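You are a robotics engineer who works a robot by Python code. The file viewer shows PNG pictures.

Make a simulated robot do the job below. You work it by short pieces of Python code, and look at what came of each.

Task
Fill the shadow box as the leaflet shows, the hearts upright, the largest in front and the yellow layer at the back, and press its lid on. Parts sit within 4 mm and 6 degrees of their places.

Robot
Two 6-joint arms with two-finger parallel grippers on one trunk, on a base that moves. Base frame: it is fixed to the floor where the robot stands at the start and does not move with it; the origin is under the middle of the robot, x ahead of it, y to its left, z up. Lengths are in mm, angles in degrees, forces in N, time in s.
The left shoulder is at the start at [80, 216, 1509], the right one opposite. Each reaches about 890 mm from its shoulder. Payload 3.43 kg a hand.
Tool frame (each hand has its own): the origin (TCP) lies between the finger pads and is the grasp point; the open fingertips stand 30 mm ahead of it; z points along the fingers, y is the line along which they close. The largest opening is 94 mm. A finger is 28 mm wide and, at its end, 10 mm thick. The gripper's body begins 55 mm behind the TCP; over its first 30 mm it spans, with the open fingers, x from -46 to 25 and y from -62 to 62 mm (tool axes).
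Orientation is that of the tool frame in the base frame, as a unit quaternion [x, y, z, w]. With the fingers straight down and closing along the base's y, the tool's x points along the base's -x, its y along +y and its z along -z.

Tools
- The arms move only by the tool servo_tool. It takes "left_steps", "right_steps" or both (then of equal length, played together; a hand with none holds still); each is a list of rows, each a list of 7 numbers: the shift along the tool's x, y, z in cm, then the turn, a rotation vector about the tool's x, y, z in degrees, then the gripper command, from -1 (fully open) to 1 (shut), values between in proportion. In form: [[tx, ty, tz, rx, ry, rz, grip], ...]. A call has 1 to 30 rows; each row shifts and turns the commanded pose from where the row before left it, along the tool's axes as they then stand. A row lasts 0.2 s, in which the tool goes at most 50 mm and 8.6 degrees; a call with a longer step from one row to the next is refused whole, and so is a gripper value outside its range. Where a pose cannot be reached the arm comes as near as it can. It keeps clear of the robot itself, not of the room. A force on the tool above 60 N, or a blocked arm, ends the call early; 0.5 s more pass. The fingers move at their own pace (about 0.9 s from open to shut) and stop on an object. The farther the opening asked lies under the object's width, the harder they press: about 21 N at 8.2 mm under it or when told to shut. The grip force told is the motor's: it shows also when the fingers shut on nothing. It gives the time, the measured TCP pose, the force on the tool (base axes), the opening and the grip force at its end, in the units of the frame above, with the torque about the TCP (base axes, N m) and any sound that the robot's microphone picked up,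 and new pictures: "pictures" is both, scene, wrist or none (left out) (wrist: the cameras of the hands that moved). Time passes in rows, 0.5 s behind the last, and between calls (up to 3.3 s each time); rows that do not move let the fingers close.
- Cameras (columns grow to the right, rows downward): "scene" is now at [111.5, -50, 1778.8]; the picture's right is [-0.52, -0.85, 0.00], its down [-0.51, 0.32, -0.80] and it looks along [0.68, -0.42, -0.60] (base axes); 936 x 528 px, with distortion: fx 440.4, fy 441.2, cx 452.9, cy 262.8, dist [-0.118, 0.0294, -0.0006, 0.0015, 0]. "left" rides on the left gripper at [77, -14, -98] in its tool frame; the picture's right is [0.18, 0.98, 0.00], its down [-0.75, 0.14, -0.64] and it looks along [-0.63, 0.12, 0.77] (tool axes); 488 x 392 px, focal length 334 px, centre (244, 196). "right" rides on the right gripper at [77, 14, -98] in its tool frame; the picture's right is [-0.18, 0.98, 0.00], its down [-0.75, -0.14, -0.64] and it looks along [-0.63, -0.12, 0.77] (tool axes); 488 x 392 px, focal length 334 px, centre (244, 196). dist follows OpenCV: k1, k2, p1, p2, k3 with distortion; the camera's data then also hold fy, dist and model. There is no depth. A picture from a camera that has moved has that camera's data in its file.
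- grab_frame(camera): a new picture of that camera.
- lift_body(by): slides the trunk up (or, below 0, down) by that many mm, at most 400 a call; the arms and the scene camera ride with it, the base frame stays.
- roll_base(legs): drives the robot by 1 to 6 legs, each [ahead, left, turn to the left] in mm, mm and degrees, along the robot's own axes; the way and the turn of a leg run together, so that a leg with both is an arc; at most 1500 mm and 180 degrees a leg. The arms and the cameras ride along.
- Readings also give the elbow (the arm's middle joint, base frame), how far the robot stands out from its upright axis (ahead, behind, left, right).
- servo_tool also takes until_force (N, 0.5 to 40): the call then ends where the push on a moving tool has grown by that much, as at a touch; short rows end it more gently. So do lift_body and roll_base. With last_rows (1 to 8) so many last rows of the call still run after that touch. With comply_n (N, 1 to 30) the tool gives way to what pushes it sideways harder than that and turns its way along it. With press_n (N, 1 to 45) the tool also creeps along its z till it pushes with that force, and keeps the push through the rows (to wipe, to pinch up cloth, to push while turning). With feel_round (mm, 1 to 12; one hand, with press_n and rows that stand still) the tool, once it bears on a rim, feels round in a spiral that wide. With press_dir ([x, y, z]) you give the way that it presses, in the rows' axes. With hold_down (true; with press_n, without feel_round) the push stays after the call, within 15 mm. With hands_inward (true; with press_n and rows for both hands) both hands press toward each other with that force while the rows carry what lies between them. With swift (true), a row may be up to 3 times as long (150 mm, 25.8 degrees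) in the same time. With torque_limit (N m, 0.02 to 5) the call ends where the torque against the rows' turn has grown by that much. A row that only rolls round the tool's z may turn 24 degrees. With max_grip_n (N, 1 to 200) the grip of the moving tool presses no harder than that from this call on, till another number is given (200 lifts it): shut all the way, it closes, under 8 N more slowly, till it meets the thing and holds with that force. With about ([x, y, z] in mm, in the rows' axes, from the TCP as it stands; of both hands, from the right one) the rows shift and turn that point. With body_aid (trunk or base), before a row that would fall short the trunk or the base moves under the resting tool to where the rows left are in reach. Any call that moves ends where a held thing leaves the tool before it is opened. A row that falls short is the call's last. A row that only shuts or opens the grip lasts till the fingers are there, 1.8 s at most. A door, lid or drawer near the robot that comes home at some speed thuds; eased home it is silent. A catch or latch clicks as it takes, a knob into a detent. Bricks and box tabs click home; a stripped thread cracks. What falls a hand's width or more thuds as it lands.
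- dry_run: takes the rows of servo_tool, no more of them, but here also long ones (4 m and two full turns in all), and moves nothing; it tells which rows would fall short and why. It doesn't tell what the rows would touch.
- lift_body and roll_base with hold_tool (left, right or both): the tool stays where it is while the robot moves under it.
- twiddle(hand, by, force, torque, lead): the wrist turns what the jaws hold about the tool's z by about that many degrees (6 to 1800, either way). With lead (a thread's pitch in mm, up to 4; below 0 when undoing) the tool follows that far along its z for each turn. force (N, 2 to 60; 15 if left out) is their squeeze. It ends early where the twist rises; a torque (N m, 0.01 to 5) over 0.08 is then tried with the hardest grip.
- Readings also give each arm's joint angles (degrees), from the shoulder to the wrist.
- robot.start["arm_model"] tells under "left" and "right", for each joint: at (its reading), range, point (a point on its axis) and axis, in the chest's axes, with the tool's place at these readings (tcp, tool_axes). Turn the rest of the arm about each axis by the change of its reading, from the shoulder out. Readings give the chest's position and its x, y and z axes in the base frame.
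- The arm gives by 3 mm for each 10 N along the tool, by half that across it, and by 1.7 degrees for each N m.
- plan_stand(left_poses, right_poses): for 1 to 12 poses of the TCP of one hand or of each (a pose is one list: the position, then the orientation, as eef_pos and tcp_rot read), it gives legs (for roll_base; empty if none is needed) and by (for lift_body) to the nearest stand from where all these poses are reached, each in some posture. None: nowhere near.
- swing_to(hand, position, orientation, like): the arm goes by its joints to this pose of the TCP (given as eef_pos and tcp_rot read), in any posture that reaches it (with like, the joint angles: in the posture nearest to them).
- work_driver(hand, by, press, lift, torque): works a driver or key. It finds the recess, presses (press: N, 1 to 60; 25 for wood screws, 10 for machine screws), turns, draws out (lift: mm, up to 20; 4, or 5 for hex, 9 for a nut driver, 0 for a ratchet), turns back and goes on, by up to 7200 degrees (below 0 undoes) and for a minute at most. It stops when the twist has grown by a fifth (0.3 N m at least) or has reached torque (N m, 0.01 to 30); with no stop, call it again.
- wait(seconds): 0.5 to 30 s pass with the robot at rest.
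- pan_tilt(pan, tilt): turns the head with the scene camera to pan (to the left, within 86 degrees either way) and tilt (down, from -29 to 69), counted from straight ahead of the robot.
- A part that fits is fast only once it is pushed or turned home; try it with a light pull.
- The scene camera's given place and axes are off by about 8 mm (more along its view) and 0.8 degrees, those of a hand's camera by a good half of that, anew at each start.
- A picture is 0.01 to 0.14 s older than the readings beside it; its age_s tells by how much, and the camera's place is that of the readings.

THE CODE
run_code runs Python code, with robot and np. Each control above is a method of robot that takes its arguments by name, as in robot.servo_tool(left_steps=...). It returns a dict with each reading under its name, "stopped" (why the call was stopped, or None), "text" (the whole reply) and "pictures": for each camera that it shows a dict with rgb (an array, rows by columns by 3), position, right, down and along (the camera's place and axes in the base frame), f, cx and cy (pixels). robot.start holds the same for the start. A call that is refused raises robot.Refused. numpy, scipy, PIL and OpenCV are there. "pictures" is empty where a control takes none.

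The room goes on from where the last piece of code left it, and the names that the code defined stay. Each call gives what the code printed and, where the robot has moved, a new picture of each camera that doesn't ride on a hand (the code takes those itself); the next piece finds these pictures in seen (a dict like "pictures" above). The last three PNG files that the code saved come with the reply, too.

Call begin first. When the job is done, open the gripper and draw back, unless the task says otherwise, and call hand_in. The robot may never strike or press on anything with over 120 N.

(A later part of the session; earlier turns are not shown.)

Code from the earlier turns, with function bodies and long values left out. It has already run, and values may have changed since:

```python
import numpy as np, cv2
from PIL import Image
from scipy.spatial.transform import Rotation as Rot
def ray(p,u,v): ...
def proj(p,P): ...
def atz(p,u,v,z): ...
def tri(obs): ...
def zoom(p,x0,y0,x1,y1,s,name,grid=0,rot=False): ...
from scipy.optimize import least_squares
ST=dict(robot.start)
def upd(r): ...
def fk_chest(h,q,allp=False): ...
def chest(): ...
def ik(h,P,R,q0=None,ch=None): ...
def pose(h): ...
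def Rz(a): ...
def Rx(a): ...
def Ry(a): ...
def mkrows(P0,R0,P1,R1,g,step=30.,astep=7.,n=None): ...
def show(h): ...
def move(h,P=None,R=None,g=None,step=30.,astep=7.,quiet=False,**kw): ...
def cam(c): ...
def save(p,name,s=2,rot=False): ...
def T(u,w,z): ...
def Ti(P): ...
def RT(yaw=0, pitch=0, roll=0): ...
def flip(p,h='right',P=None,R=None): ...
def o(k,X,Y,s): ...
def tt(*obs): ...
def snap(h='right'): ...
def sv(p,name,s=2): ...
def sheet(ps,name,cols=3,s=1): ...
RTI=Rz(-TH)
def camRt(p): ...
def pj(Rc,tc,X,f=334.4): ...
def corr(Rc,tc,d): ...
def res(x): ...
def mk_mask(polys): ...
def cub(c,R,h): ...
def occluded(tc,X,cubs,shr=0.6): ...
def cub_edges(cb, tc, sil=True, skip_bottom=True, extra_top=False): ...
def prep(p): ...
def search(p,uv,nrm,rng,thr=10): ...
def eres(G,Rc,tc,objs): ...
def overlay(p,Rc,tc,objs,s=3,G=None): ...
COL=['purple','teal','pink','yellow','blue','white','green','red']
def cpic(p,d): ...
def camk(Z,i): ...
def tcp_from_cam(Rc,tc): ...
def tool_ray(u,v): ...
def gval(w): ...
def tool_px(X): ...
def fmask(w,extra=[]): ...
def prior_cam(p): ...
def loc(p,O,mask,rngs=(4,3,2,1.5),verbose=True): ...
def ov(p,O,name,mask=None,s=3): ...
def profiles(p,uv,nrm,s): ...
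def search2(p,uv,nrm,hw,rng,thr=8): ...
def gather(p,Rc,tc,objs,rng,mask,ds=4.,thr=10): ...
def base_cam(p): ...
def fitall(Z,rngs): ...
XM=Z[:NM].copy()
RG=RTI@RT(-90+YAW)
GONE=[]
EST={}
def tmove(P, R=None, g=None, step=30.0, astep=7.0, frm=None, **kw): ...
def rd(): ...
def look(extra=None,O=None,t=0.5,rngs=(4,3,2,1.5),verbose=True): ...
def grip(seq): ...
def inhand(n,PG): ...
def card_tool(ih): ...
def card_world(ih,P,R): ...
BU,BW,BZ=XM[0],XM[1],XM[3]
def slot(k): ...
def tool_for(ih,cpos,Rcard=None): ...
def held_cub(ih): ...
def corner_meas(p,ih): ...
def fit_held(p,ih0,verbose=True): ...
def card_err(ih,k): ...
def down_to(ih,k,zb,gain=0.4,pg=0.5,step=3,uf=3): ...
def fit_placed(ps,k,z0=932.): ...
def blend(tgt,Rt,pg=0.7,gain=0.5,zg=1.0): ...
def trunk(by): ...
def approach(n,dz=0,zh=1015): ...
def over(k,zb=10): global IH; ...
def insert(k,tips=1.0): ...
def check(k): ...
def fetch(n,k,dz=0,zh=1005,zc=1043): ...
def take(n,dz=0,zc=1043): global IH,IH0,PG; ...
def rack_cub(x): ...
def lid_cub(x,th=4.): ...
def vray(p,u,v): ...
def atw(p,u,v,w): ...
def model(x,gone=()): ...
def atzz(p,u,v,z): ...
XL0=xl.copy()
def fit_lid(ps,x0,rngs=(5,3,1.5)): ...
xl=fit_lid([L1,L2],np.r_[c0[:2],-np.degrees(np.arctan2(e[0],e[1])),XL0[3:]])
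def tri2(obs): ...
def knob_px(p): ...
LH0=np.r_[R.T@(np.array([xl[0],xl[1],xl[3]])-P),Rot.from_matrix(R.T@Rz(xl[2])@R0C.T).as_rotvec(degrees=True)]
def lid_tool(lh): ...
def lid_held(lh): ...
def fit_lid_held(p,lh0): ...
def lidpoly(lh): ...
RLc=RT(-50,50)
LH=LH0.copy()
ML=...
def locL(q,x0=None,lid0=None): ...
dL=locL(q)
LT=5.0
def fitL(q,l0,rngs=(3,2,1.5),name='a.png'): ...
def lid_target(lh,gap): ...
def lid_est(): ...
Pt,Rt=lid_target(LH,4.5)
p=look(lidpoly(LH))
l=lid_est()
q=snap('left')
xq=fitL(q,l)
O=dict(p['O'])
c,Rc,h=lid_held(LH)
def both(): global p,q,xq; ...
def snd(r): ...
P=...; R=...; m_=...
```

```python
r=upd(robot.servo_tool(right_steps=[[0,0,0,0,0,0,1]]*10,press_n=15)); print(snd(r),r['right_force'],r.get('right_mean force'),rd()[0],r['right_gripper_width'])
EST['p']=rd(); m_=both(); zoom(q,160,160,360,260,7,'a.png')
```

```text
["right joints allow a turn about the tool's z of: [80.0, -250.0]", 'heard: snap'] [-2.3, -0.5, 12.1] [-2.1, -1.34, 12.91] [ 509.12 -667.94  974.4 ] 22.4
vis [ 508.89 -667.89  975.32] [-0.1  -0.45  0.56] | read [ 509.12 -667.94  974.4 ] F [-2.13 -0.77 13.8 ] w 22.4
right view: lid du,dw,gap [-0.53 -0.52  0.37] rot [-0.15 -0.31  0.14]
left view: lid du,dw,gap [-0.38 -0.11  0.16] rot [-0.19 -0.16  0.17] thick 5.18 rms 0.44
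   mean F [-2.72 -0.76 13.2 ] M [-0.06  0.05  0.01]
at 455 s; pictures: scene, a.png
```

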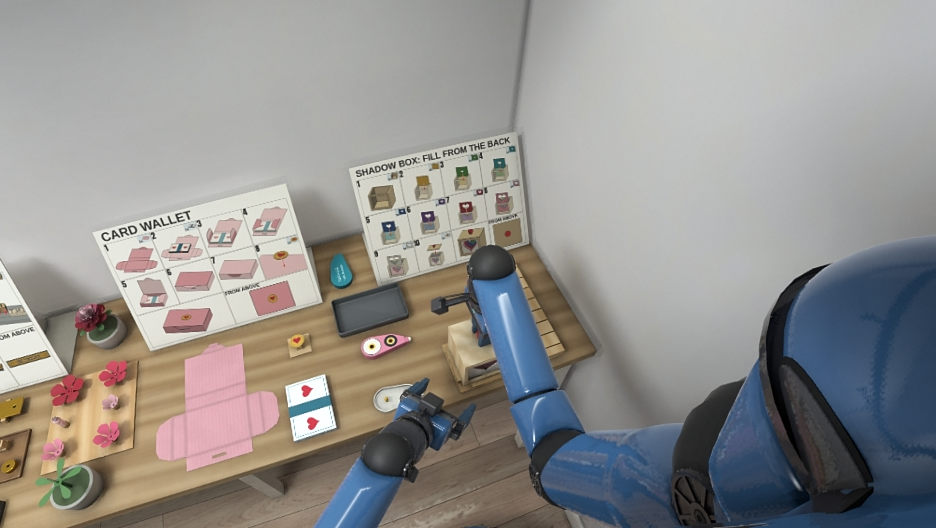

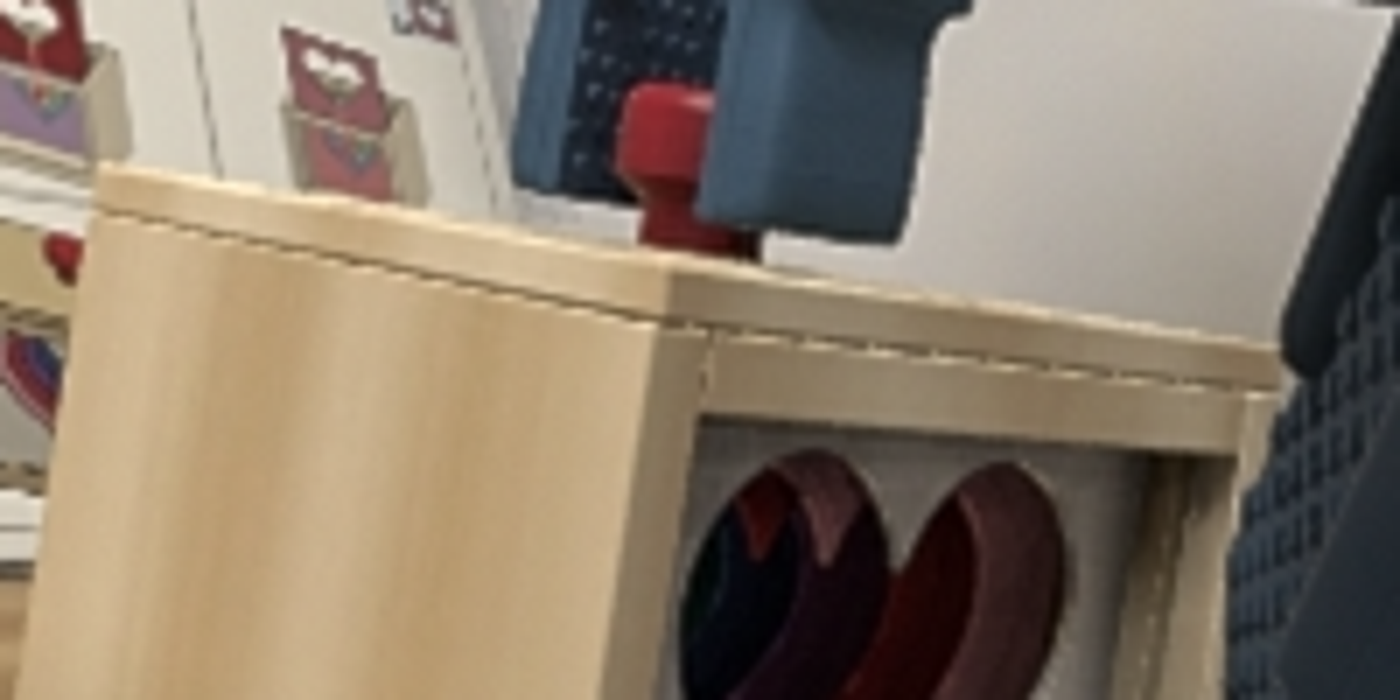

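```python
for i in range(14):
    F_=ST['right_mean force'][2]
    d=0.1 if F_>4 else 0.04
    r=upd(robot.servo_tool(right_steps=[[0,0,-d,0,0,0,1],[0,0,0,0,0,0,1],[0,0,0,0,0,0,1]])); s1=snd(r)[1:]
    r=upd(robot.wait(seconds=1.0)); print(i,r['right_mean force'],rd()[0],s1,snd(r))
    if r['right_mean force'][2]<-1.4: break
q=snap('left'); zoom(q,130,160,370,370,5,'a.png')
```

```text
0 [-1.46, -1.11, 11.34] [ 509.25 -667.89  974.4 ] [] []
1 [-0.91, -1.28, 8.9] [ 509.25 -667.89  974.4 ] [] []
2 [-1.66, 1.06, 6.93] [ 509.3  -668.03  974.4 ] [] []
3 [-1.23, 1.18, 7.09] [ 509.3  -668.03  974.4 ] [] []
4 [-1.49, -0.5, 5.21] [ 509.12 -667.94  974.5 ] [] []
5 [-0.66, -0.52, 3.09] [ 509.25 -667.89  974.5 ] [] []
6 [-0.47, -2.13, 3.01] [ 509.21 -667.98  974.5 ] [] []
7 [-0.55, -2.12, 0.8] [ 509.38 -667.62  974.5 ] [] []
8 [-0.26, -2.23, 1.08] [ 509.42 -667.53  974.5 ] [] []
9 [-0.48, -1.3, 0.93] [ 509.33 -667.49  974.5 ] [] []
10 [-0.12, -0.27, -3.07] [ 510.25 -668.58  976.7 ] [] []
at 475 s; pictures: scene, a.png
```

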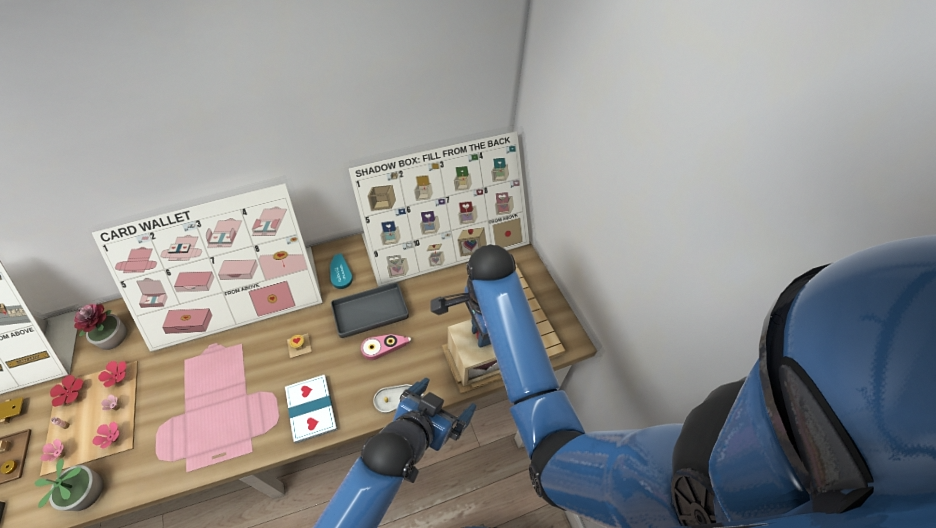

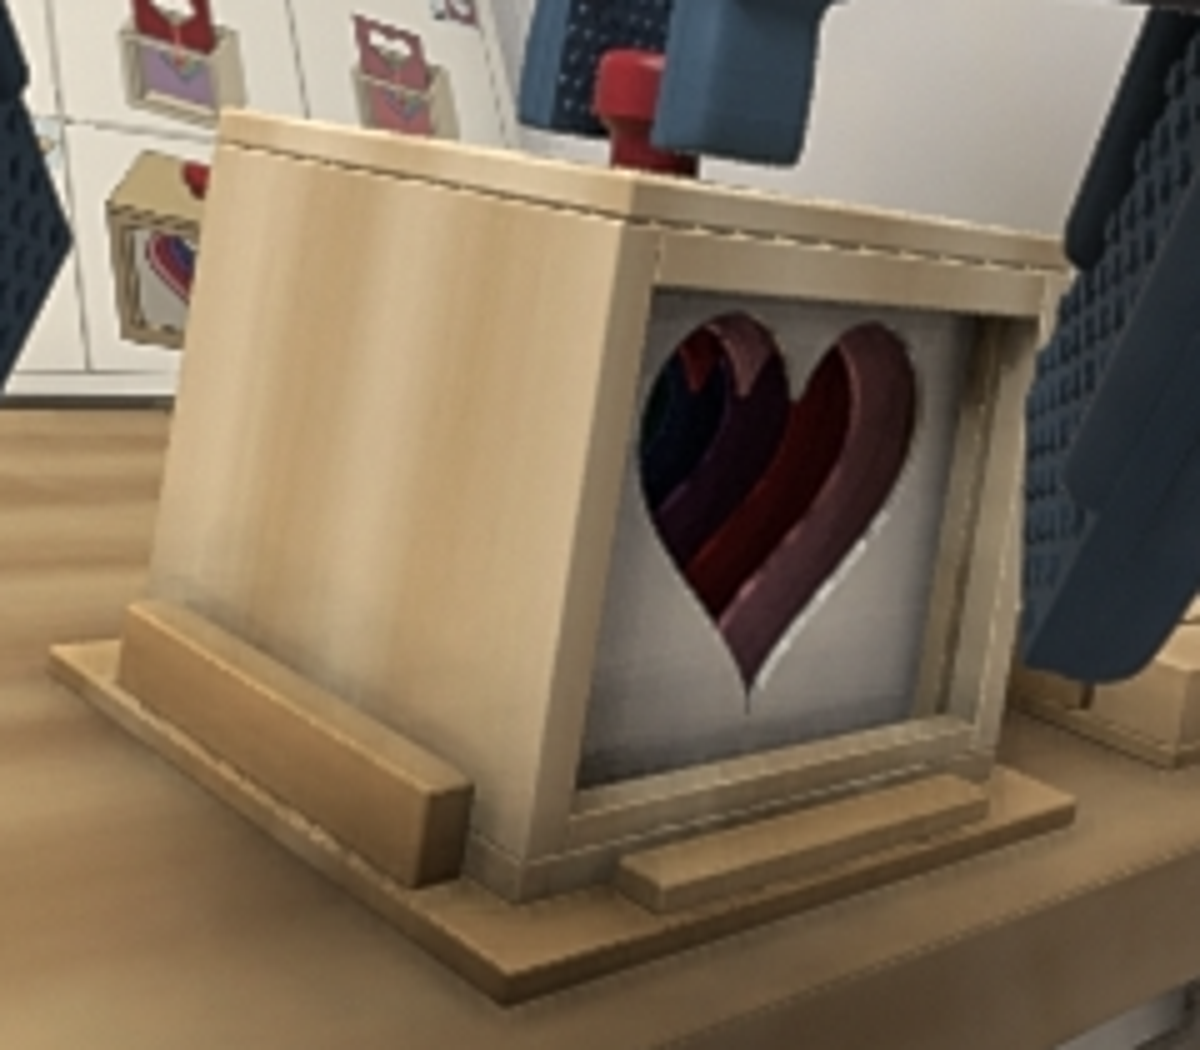

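```python
r=upd(robot.servo_tool(right_steps=[[0,0,0.04,0,0,0,1]]*14,until_force=5)); print(r['stopped'],snd(r)[1:])
r=upd(robot.wait(seconds=1.0)); print(r['right_mean force'],rd()[0])
if r['right_mean force'][2]>-1.0:
    grip([gval(24),gval(28),gval(34),gval(46),gval(46),gval(46)])
    EST['p']=rd(); P,R=EST['p']
    r=tmove(P+[0,0,55],R,step=7,until_force=4); print(snd(r)[1:])
    tmove([510,-640,1035],RG,g=-1,step=10)
    GONE[:]=COL
    xl=np.r_[BU,BW,XM[2],BZ+5,XL0[4:]]
    upd(robot.wait(seconds=1)); q=snap('left'); xq=fitL(q,np.zeros(6),name='c.png'); zoom(q,130,160,370,370,5,'a.png')
    p=look(); sv(p,'b.png',2); print(fit_lid([p],xl))
```

```text
stopped in row 11 (right hand): the force on the tool changed by as much as was asked; the commanded pose now lies on the row's line, as far along as the tool got ["stopped in row 11 (right hand): the force on the tool changed by as much as was asked; the commanded pose now lies on the row's line, as far along as the tool got"]
[-0.5, -0.41, 0.61] [ 510.01 -667.92  975.3 ]
grip w 45.5 gf 0.1 F [-0.08 -0.4  -0.1 ] []
[]
left view: lid du,dw,gap [-0.45 -0.17  0.12] rot [-0.08 -0.1   0.19] thick 5.38 rms 0.36
vis [ 508.33 -638.37 1035.2 ] [-0.21 -0.33 -0.28] | read [ 508.91 -637.39 1035.1 ] F [-0.72  0.11  0.7 ] w 93.9
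lid [ 509.39 -668.21    0.35  941.15   49.95   56.63] rms 0.11738390516484937 162
[ 509.39 -668.21    0.35  941.15   49.95   56.63]
at 486 s; pictures: scene, c.png, a.png, b.png
```

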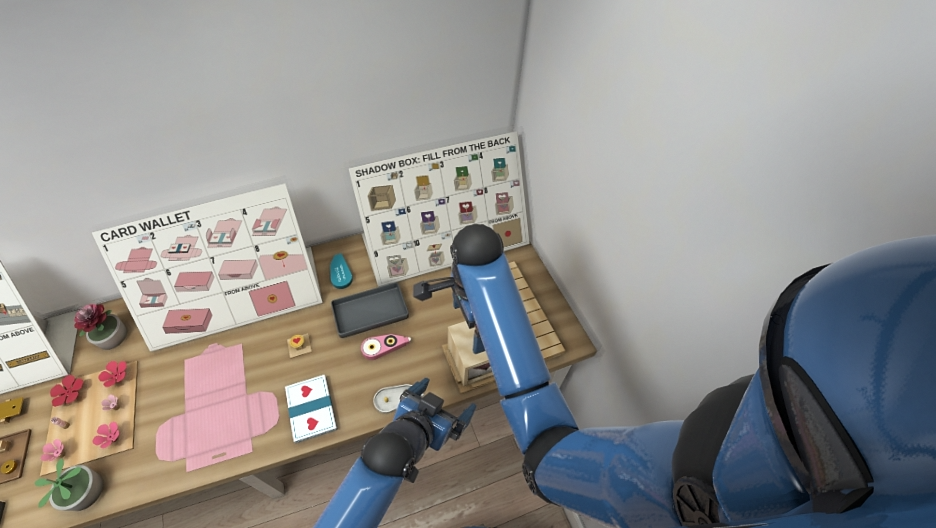

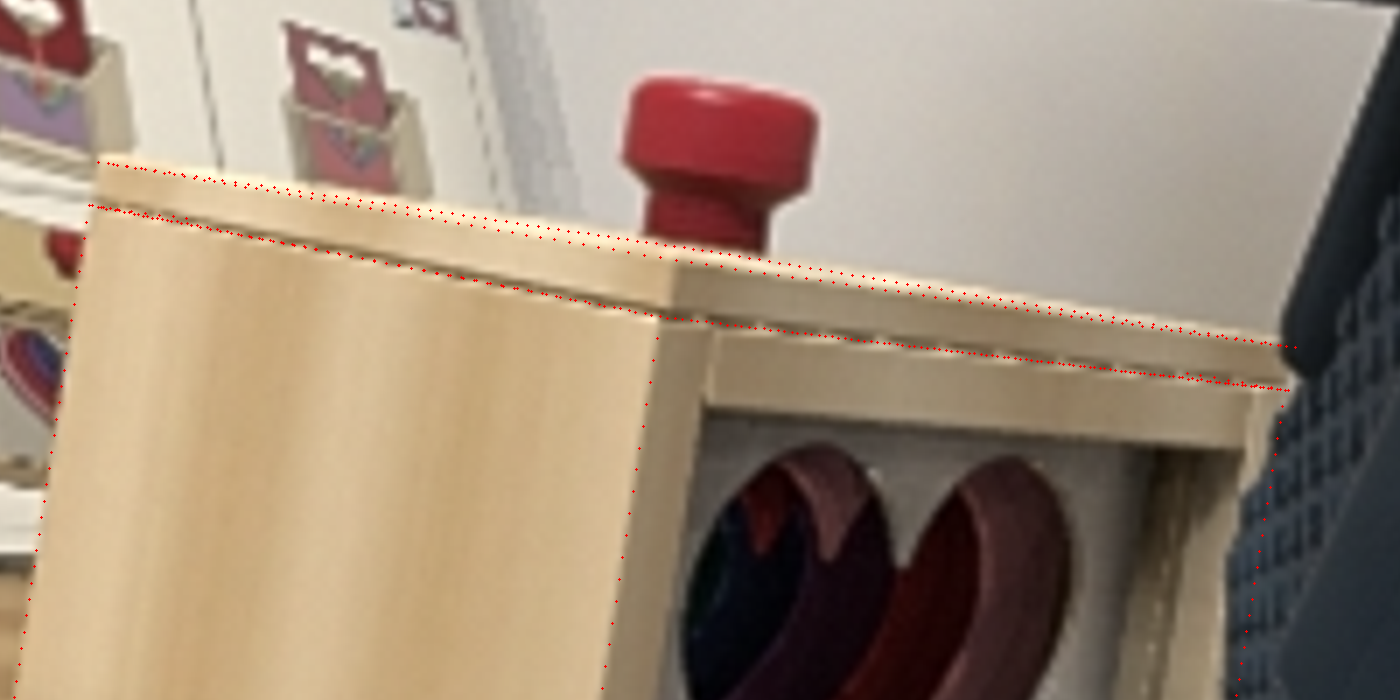

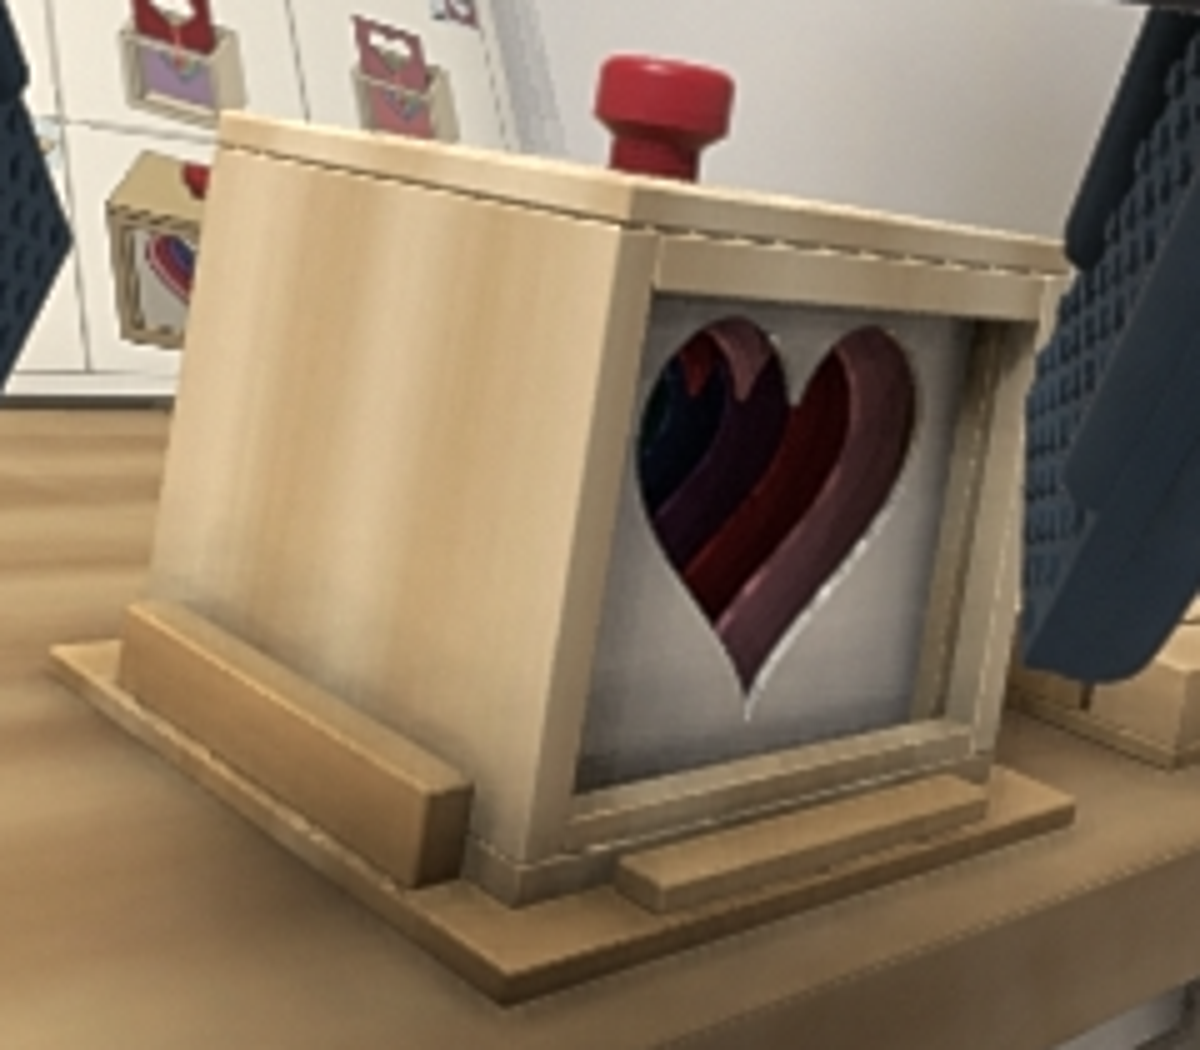

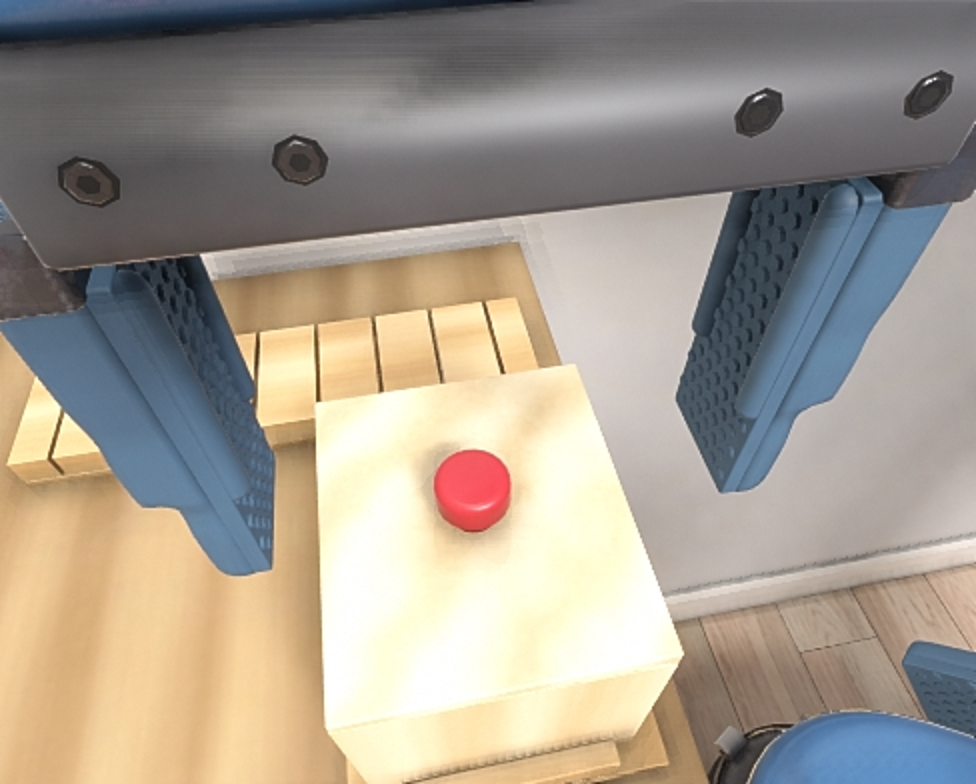

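```python
move('left',T(385,-505,985),RLc,step=15)
move('left',T(420,-330,1070),RT(-20,40),step=25,astep=6)
move('left',T(400,-213,1080),RT(0,40),step=25,astep=6)
EST['p']=rd()
W=[([480,-650,1045],RTI@RT(-40,10)),([375,-668,1030],RTI@RT(7,35)),([365,-675,903],RTI@RT(7,50))]
P0,R0=EST['p']; rows=[]
for P1,R1 in W:
    rows+=mkrows(P0,R0,np.array(P1,float),R1,-1,40,8); P0,R0=np.array(P1,float),R1
d=robot.dry_run(right_steps=rows)['text']; print(len(rows),d)
if 'every row is in reach' in d:
    for i,(P1,R1) in enumerate(W):
        r=tmove(P1,R1,step=18,astep=6,**({'until_force':5} if i==2 else {}))
        if r['stopped']: break
    upd(robot.wait(seconds=0.6)); p=snap(); show('right')
    zoom(p,130,100,360,320,5,'a.png')
```

```text
left P [ 563.4 -294.1  985. ] zdir [ 0.69 -0.33 -0.64] yaw -25.0 F [0.1, -0.4, 1.0] w 94.0 gf 0.1 q [-43.9, -15.3, 0.0, 106.3, 7.2, -41.3, -9.3]
left P [ 518.9 -122.2 1073. ] zdir [ 0.64  0.06 -0.77] yaw 5.04 F [-0.8, 0.6, 0.1] w 94.0 gf 0.0 q [-22.4, -21.9, 0.0, 131.4, -1.7, -69.7, 2.5]
left P [ 452.9  -24.6 1077.8] zdir [ 0.58  0.27 -0.77] yaw 24.97 F [-0.7, -0.7, 0.6] w 94.0 gf 0.1 q [-2.6, -29.3, 0.0, 136.9, -1.6, -67.8, 2.8]
18 right hand would fall short: row 15, 16, 17, 18 (row 15: the arm would meet the robot's body; short by 25.0 mm and 3.0 degrees; no clear posture reaches the last pose from here; it does with the base 100.0 mm ahead and 0.0 to the left; it does with the tool turned by [-8.0, -5.0, -11.0] degrees about the base axes; with body_aid the robot looks for a place from which the rows are in reach)
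at 491 s; pictures: scene
```

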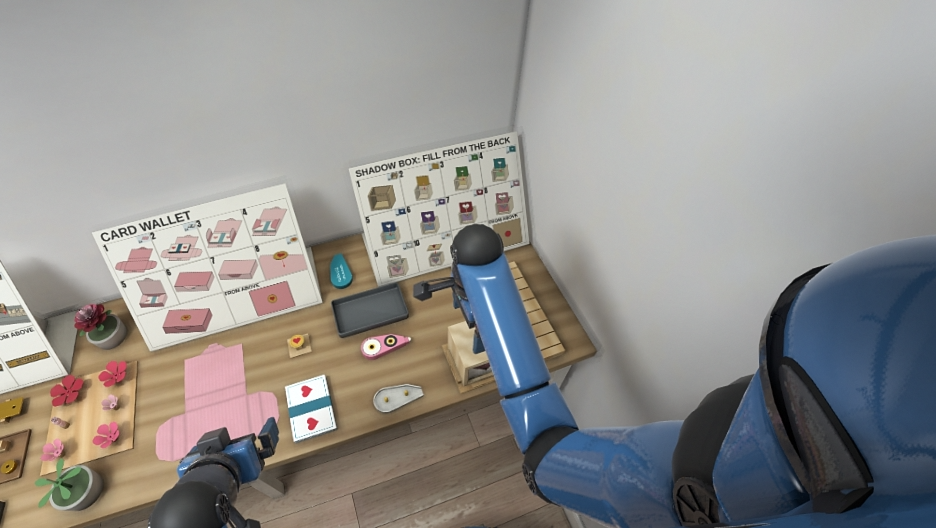

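```python
r=upd(robot.roll_base(legs=[[-200,0,0]])); print(r['stopped'],Ti(ST['chest position']))
EST['p']=rd(); print(EST['p'][0])
W=[([340,-665,1000],RTI@RT(7,30)),([365,-675,905],RTI@RT(7,50))]
P0,R0=EST['p']; rows=[]
for P1,R1 in W:
    rows+=mkrows(P0,R0,np.array(P1,float),R1,-1,40,8); P0,R0=np.array(P1,float),R1
d=robot.dry_run(right_steps=rows)['text']; print(len(rows),d)
if 'every row is in reach' in d:
    for i,(P1,R1) in enumerate(W):
        r=tmove(P1,R1,step=15,astep=6,**({'until_force':5} if i==1 else {}))
        if r['stopped']: break
    upd(robot.wait(seconds=0.6)); p=snap(); show('right')
    zoom(p,130,100,360,320,5,'a.png')
```

```text
None [-180.19 -421.21 1507.9 ]
[ 309.19 -635.51 1037.4 ]
16 every row is in reach
right P [ 618.6 -456.1  903.7] zdir [ 0.64  0.41 -0.65] yaw 32.26 F [-0.6, 1.1, 0.2] w 93.9 gf 0.1 q [11.2, -3.8, 0.0, 80.7, 26.9, -31.4, -35.2]
at 503 s; pictures: scene, a.png
```

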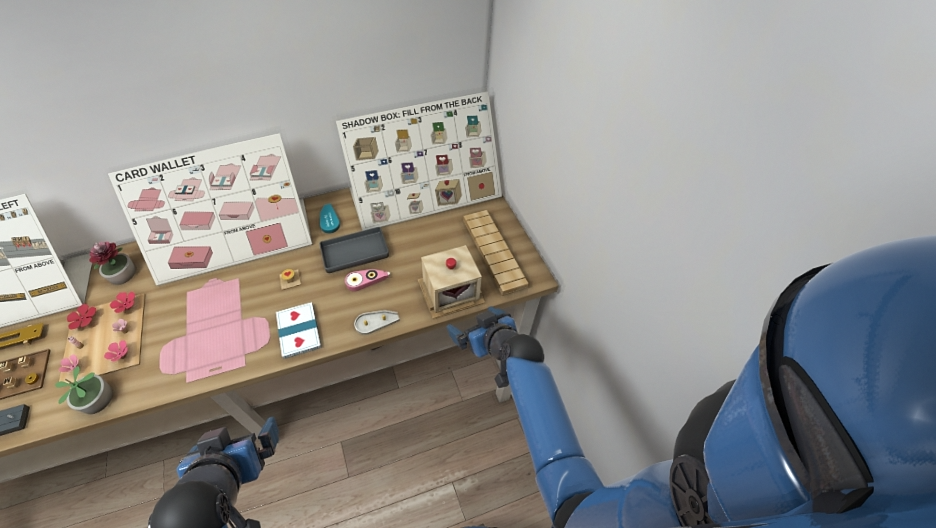

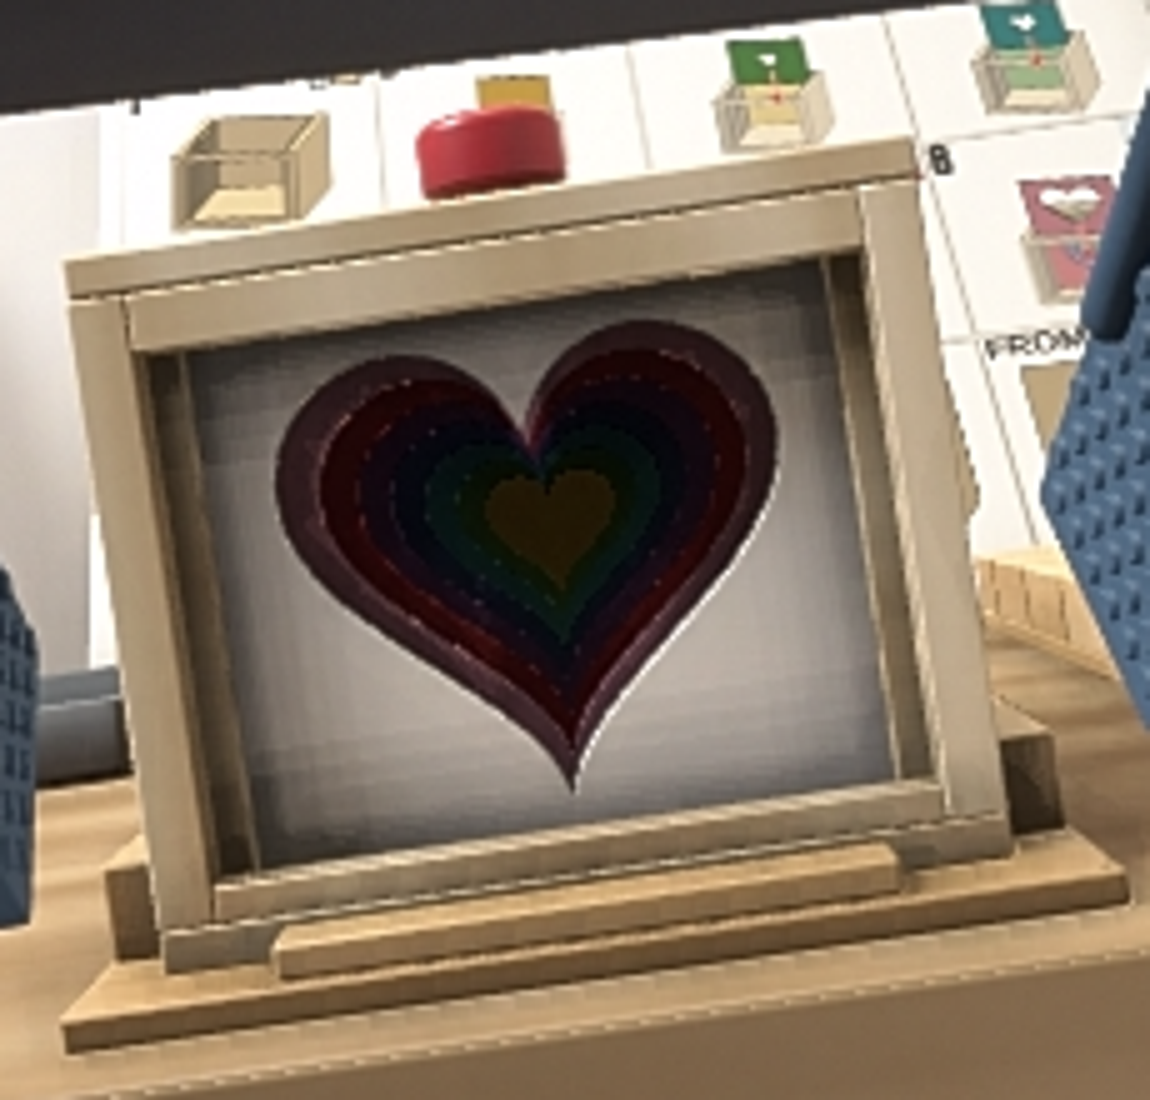

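```python
tmove([300,-655,960],RTI@RT(5,40),step=15,astep=5)
tmove([270,-640,1040],RTI@RT(0,25),step=20,astep=5)
r=upd(robot.wait(seconds=2)); show('right'); show('left'); print(snd(r))
s=cam('scene'); zoom(s,310,150,580,360,4,'a.png')
```

```text
right P [ 517.3 -464.7 1038.4] zdir [ 0.38  0.18 -0.91] yaw 25.15 F [0.4, 0.3, -0.2] w 93.9 gf 0.0 q [0.9, -9.9, 0.0, 121.0, 0.1, -86.2, -0.8]
left P [ 272.8 -107.4 1078.2] zdir [ 0.58  0.27 -0.77] yaw 25.25 F [0.5, 0.7, 0.0] w 94.0 gf 0.1 q [-2.7, -29.3, 0.0, 136.9, -1.7, -67.8, 2.8]
[]
at 509 s; pictures: scene, a.png
```

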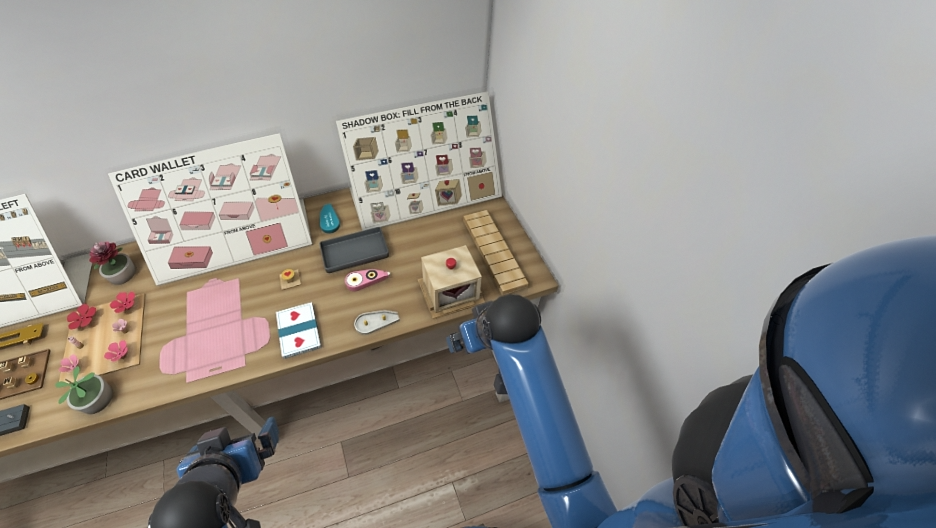

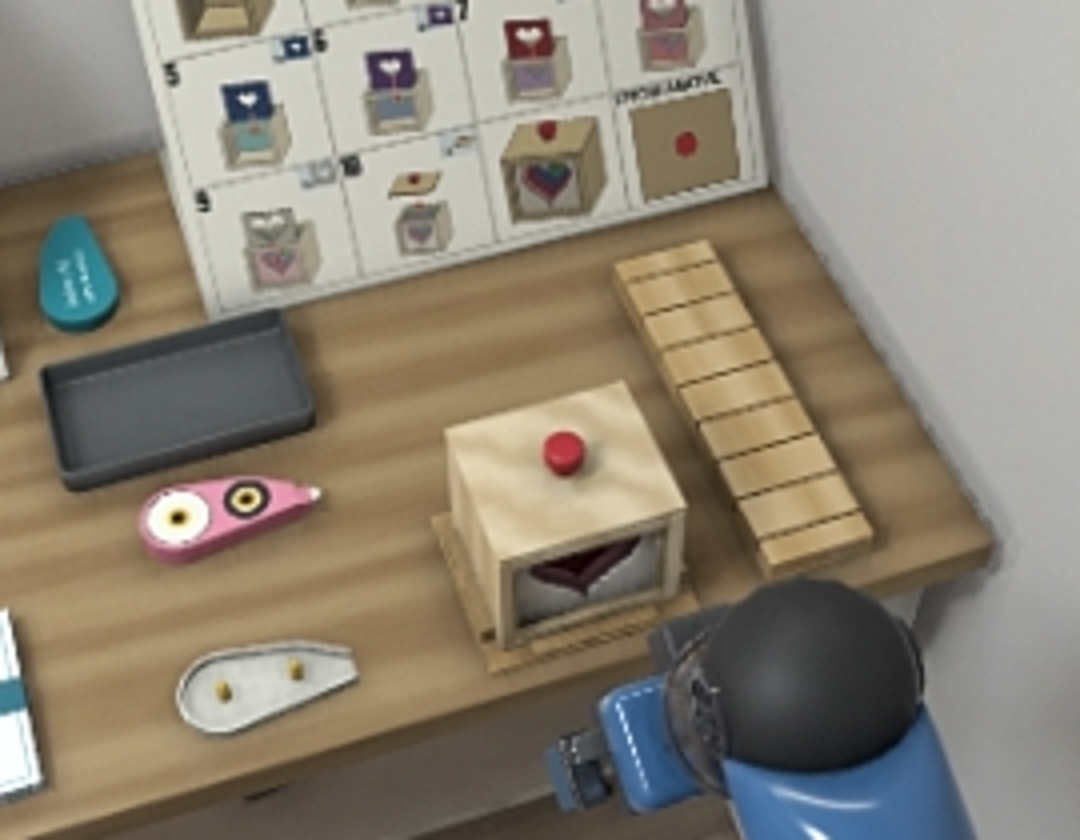

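Request:
hand_in()

```text
Handed in.
```

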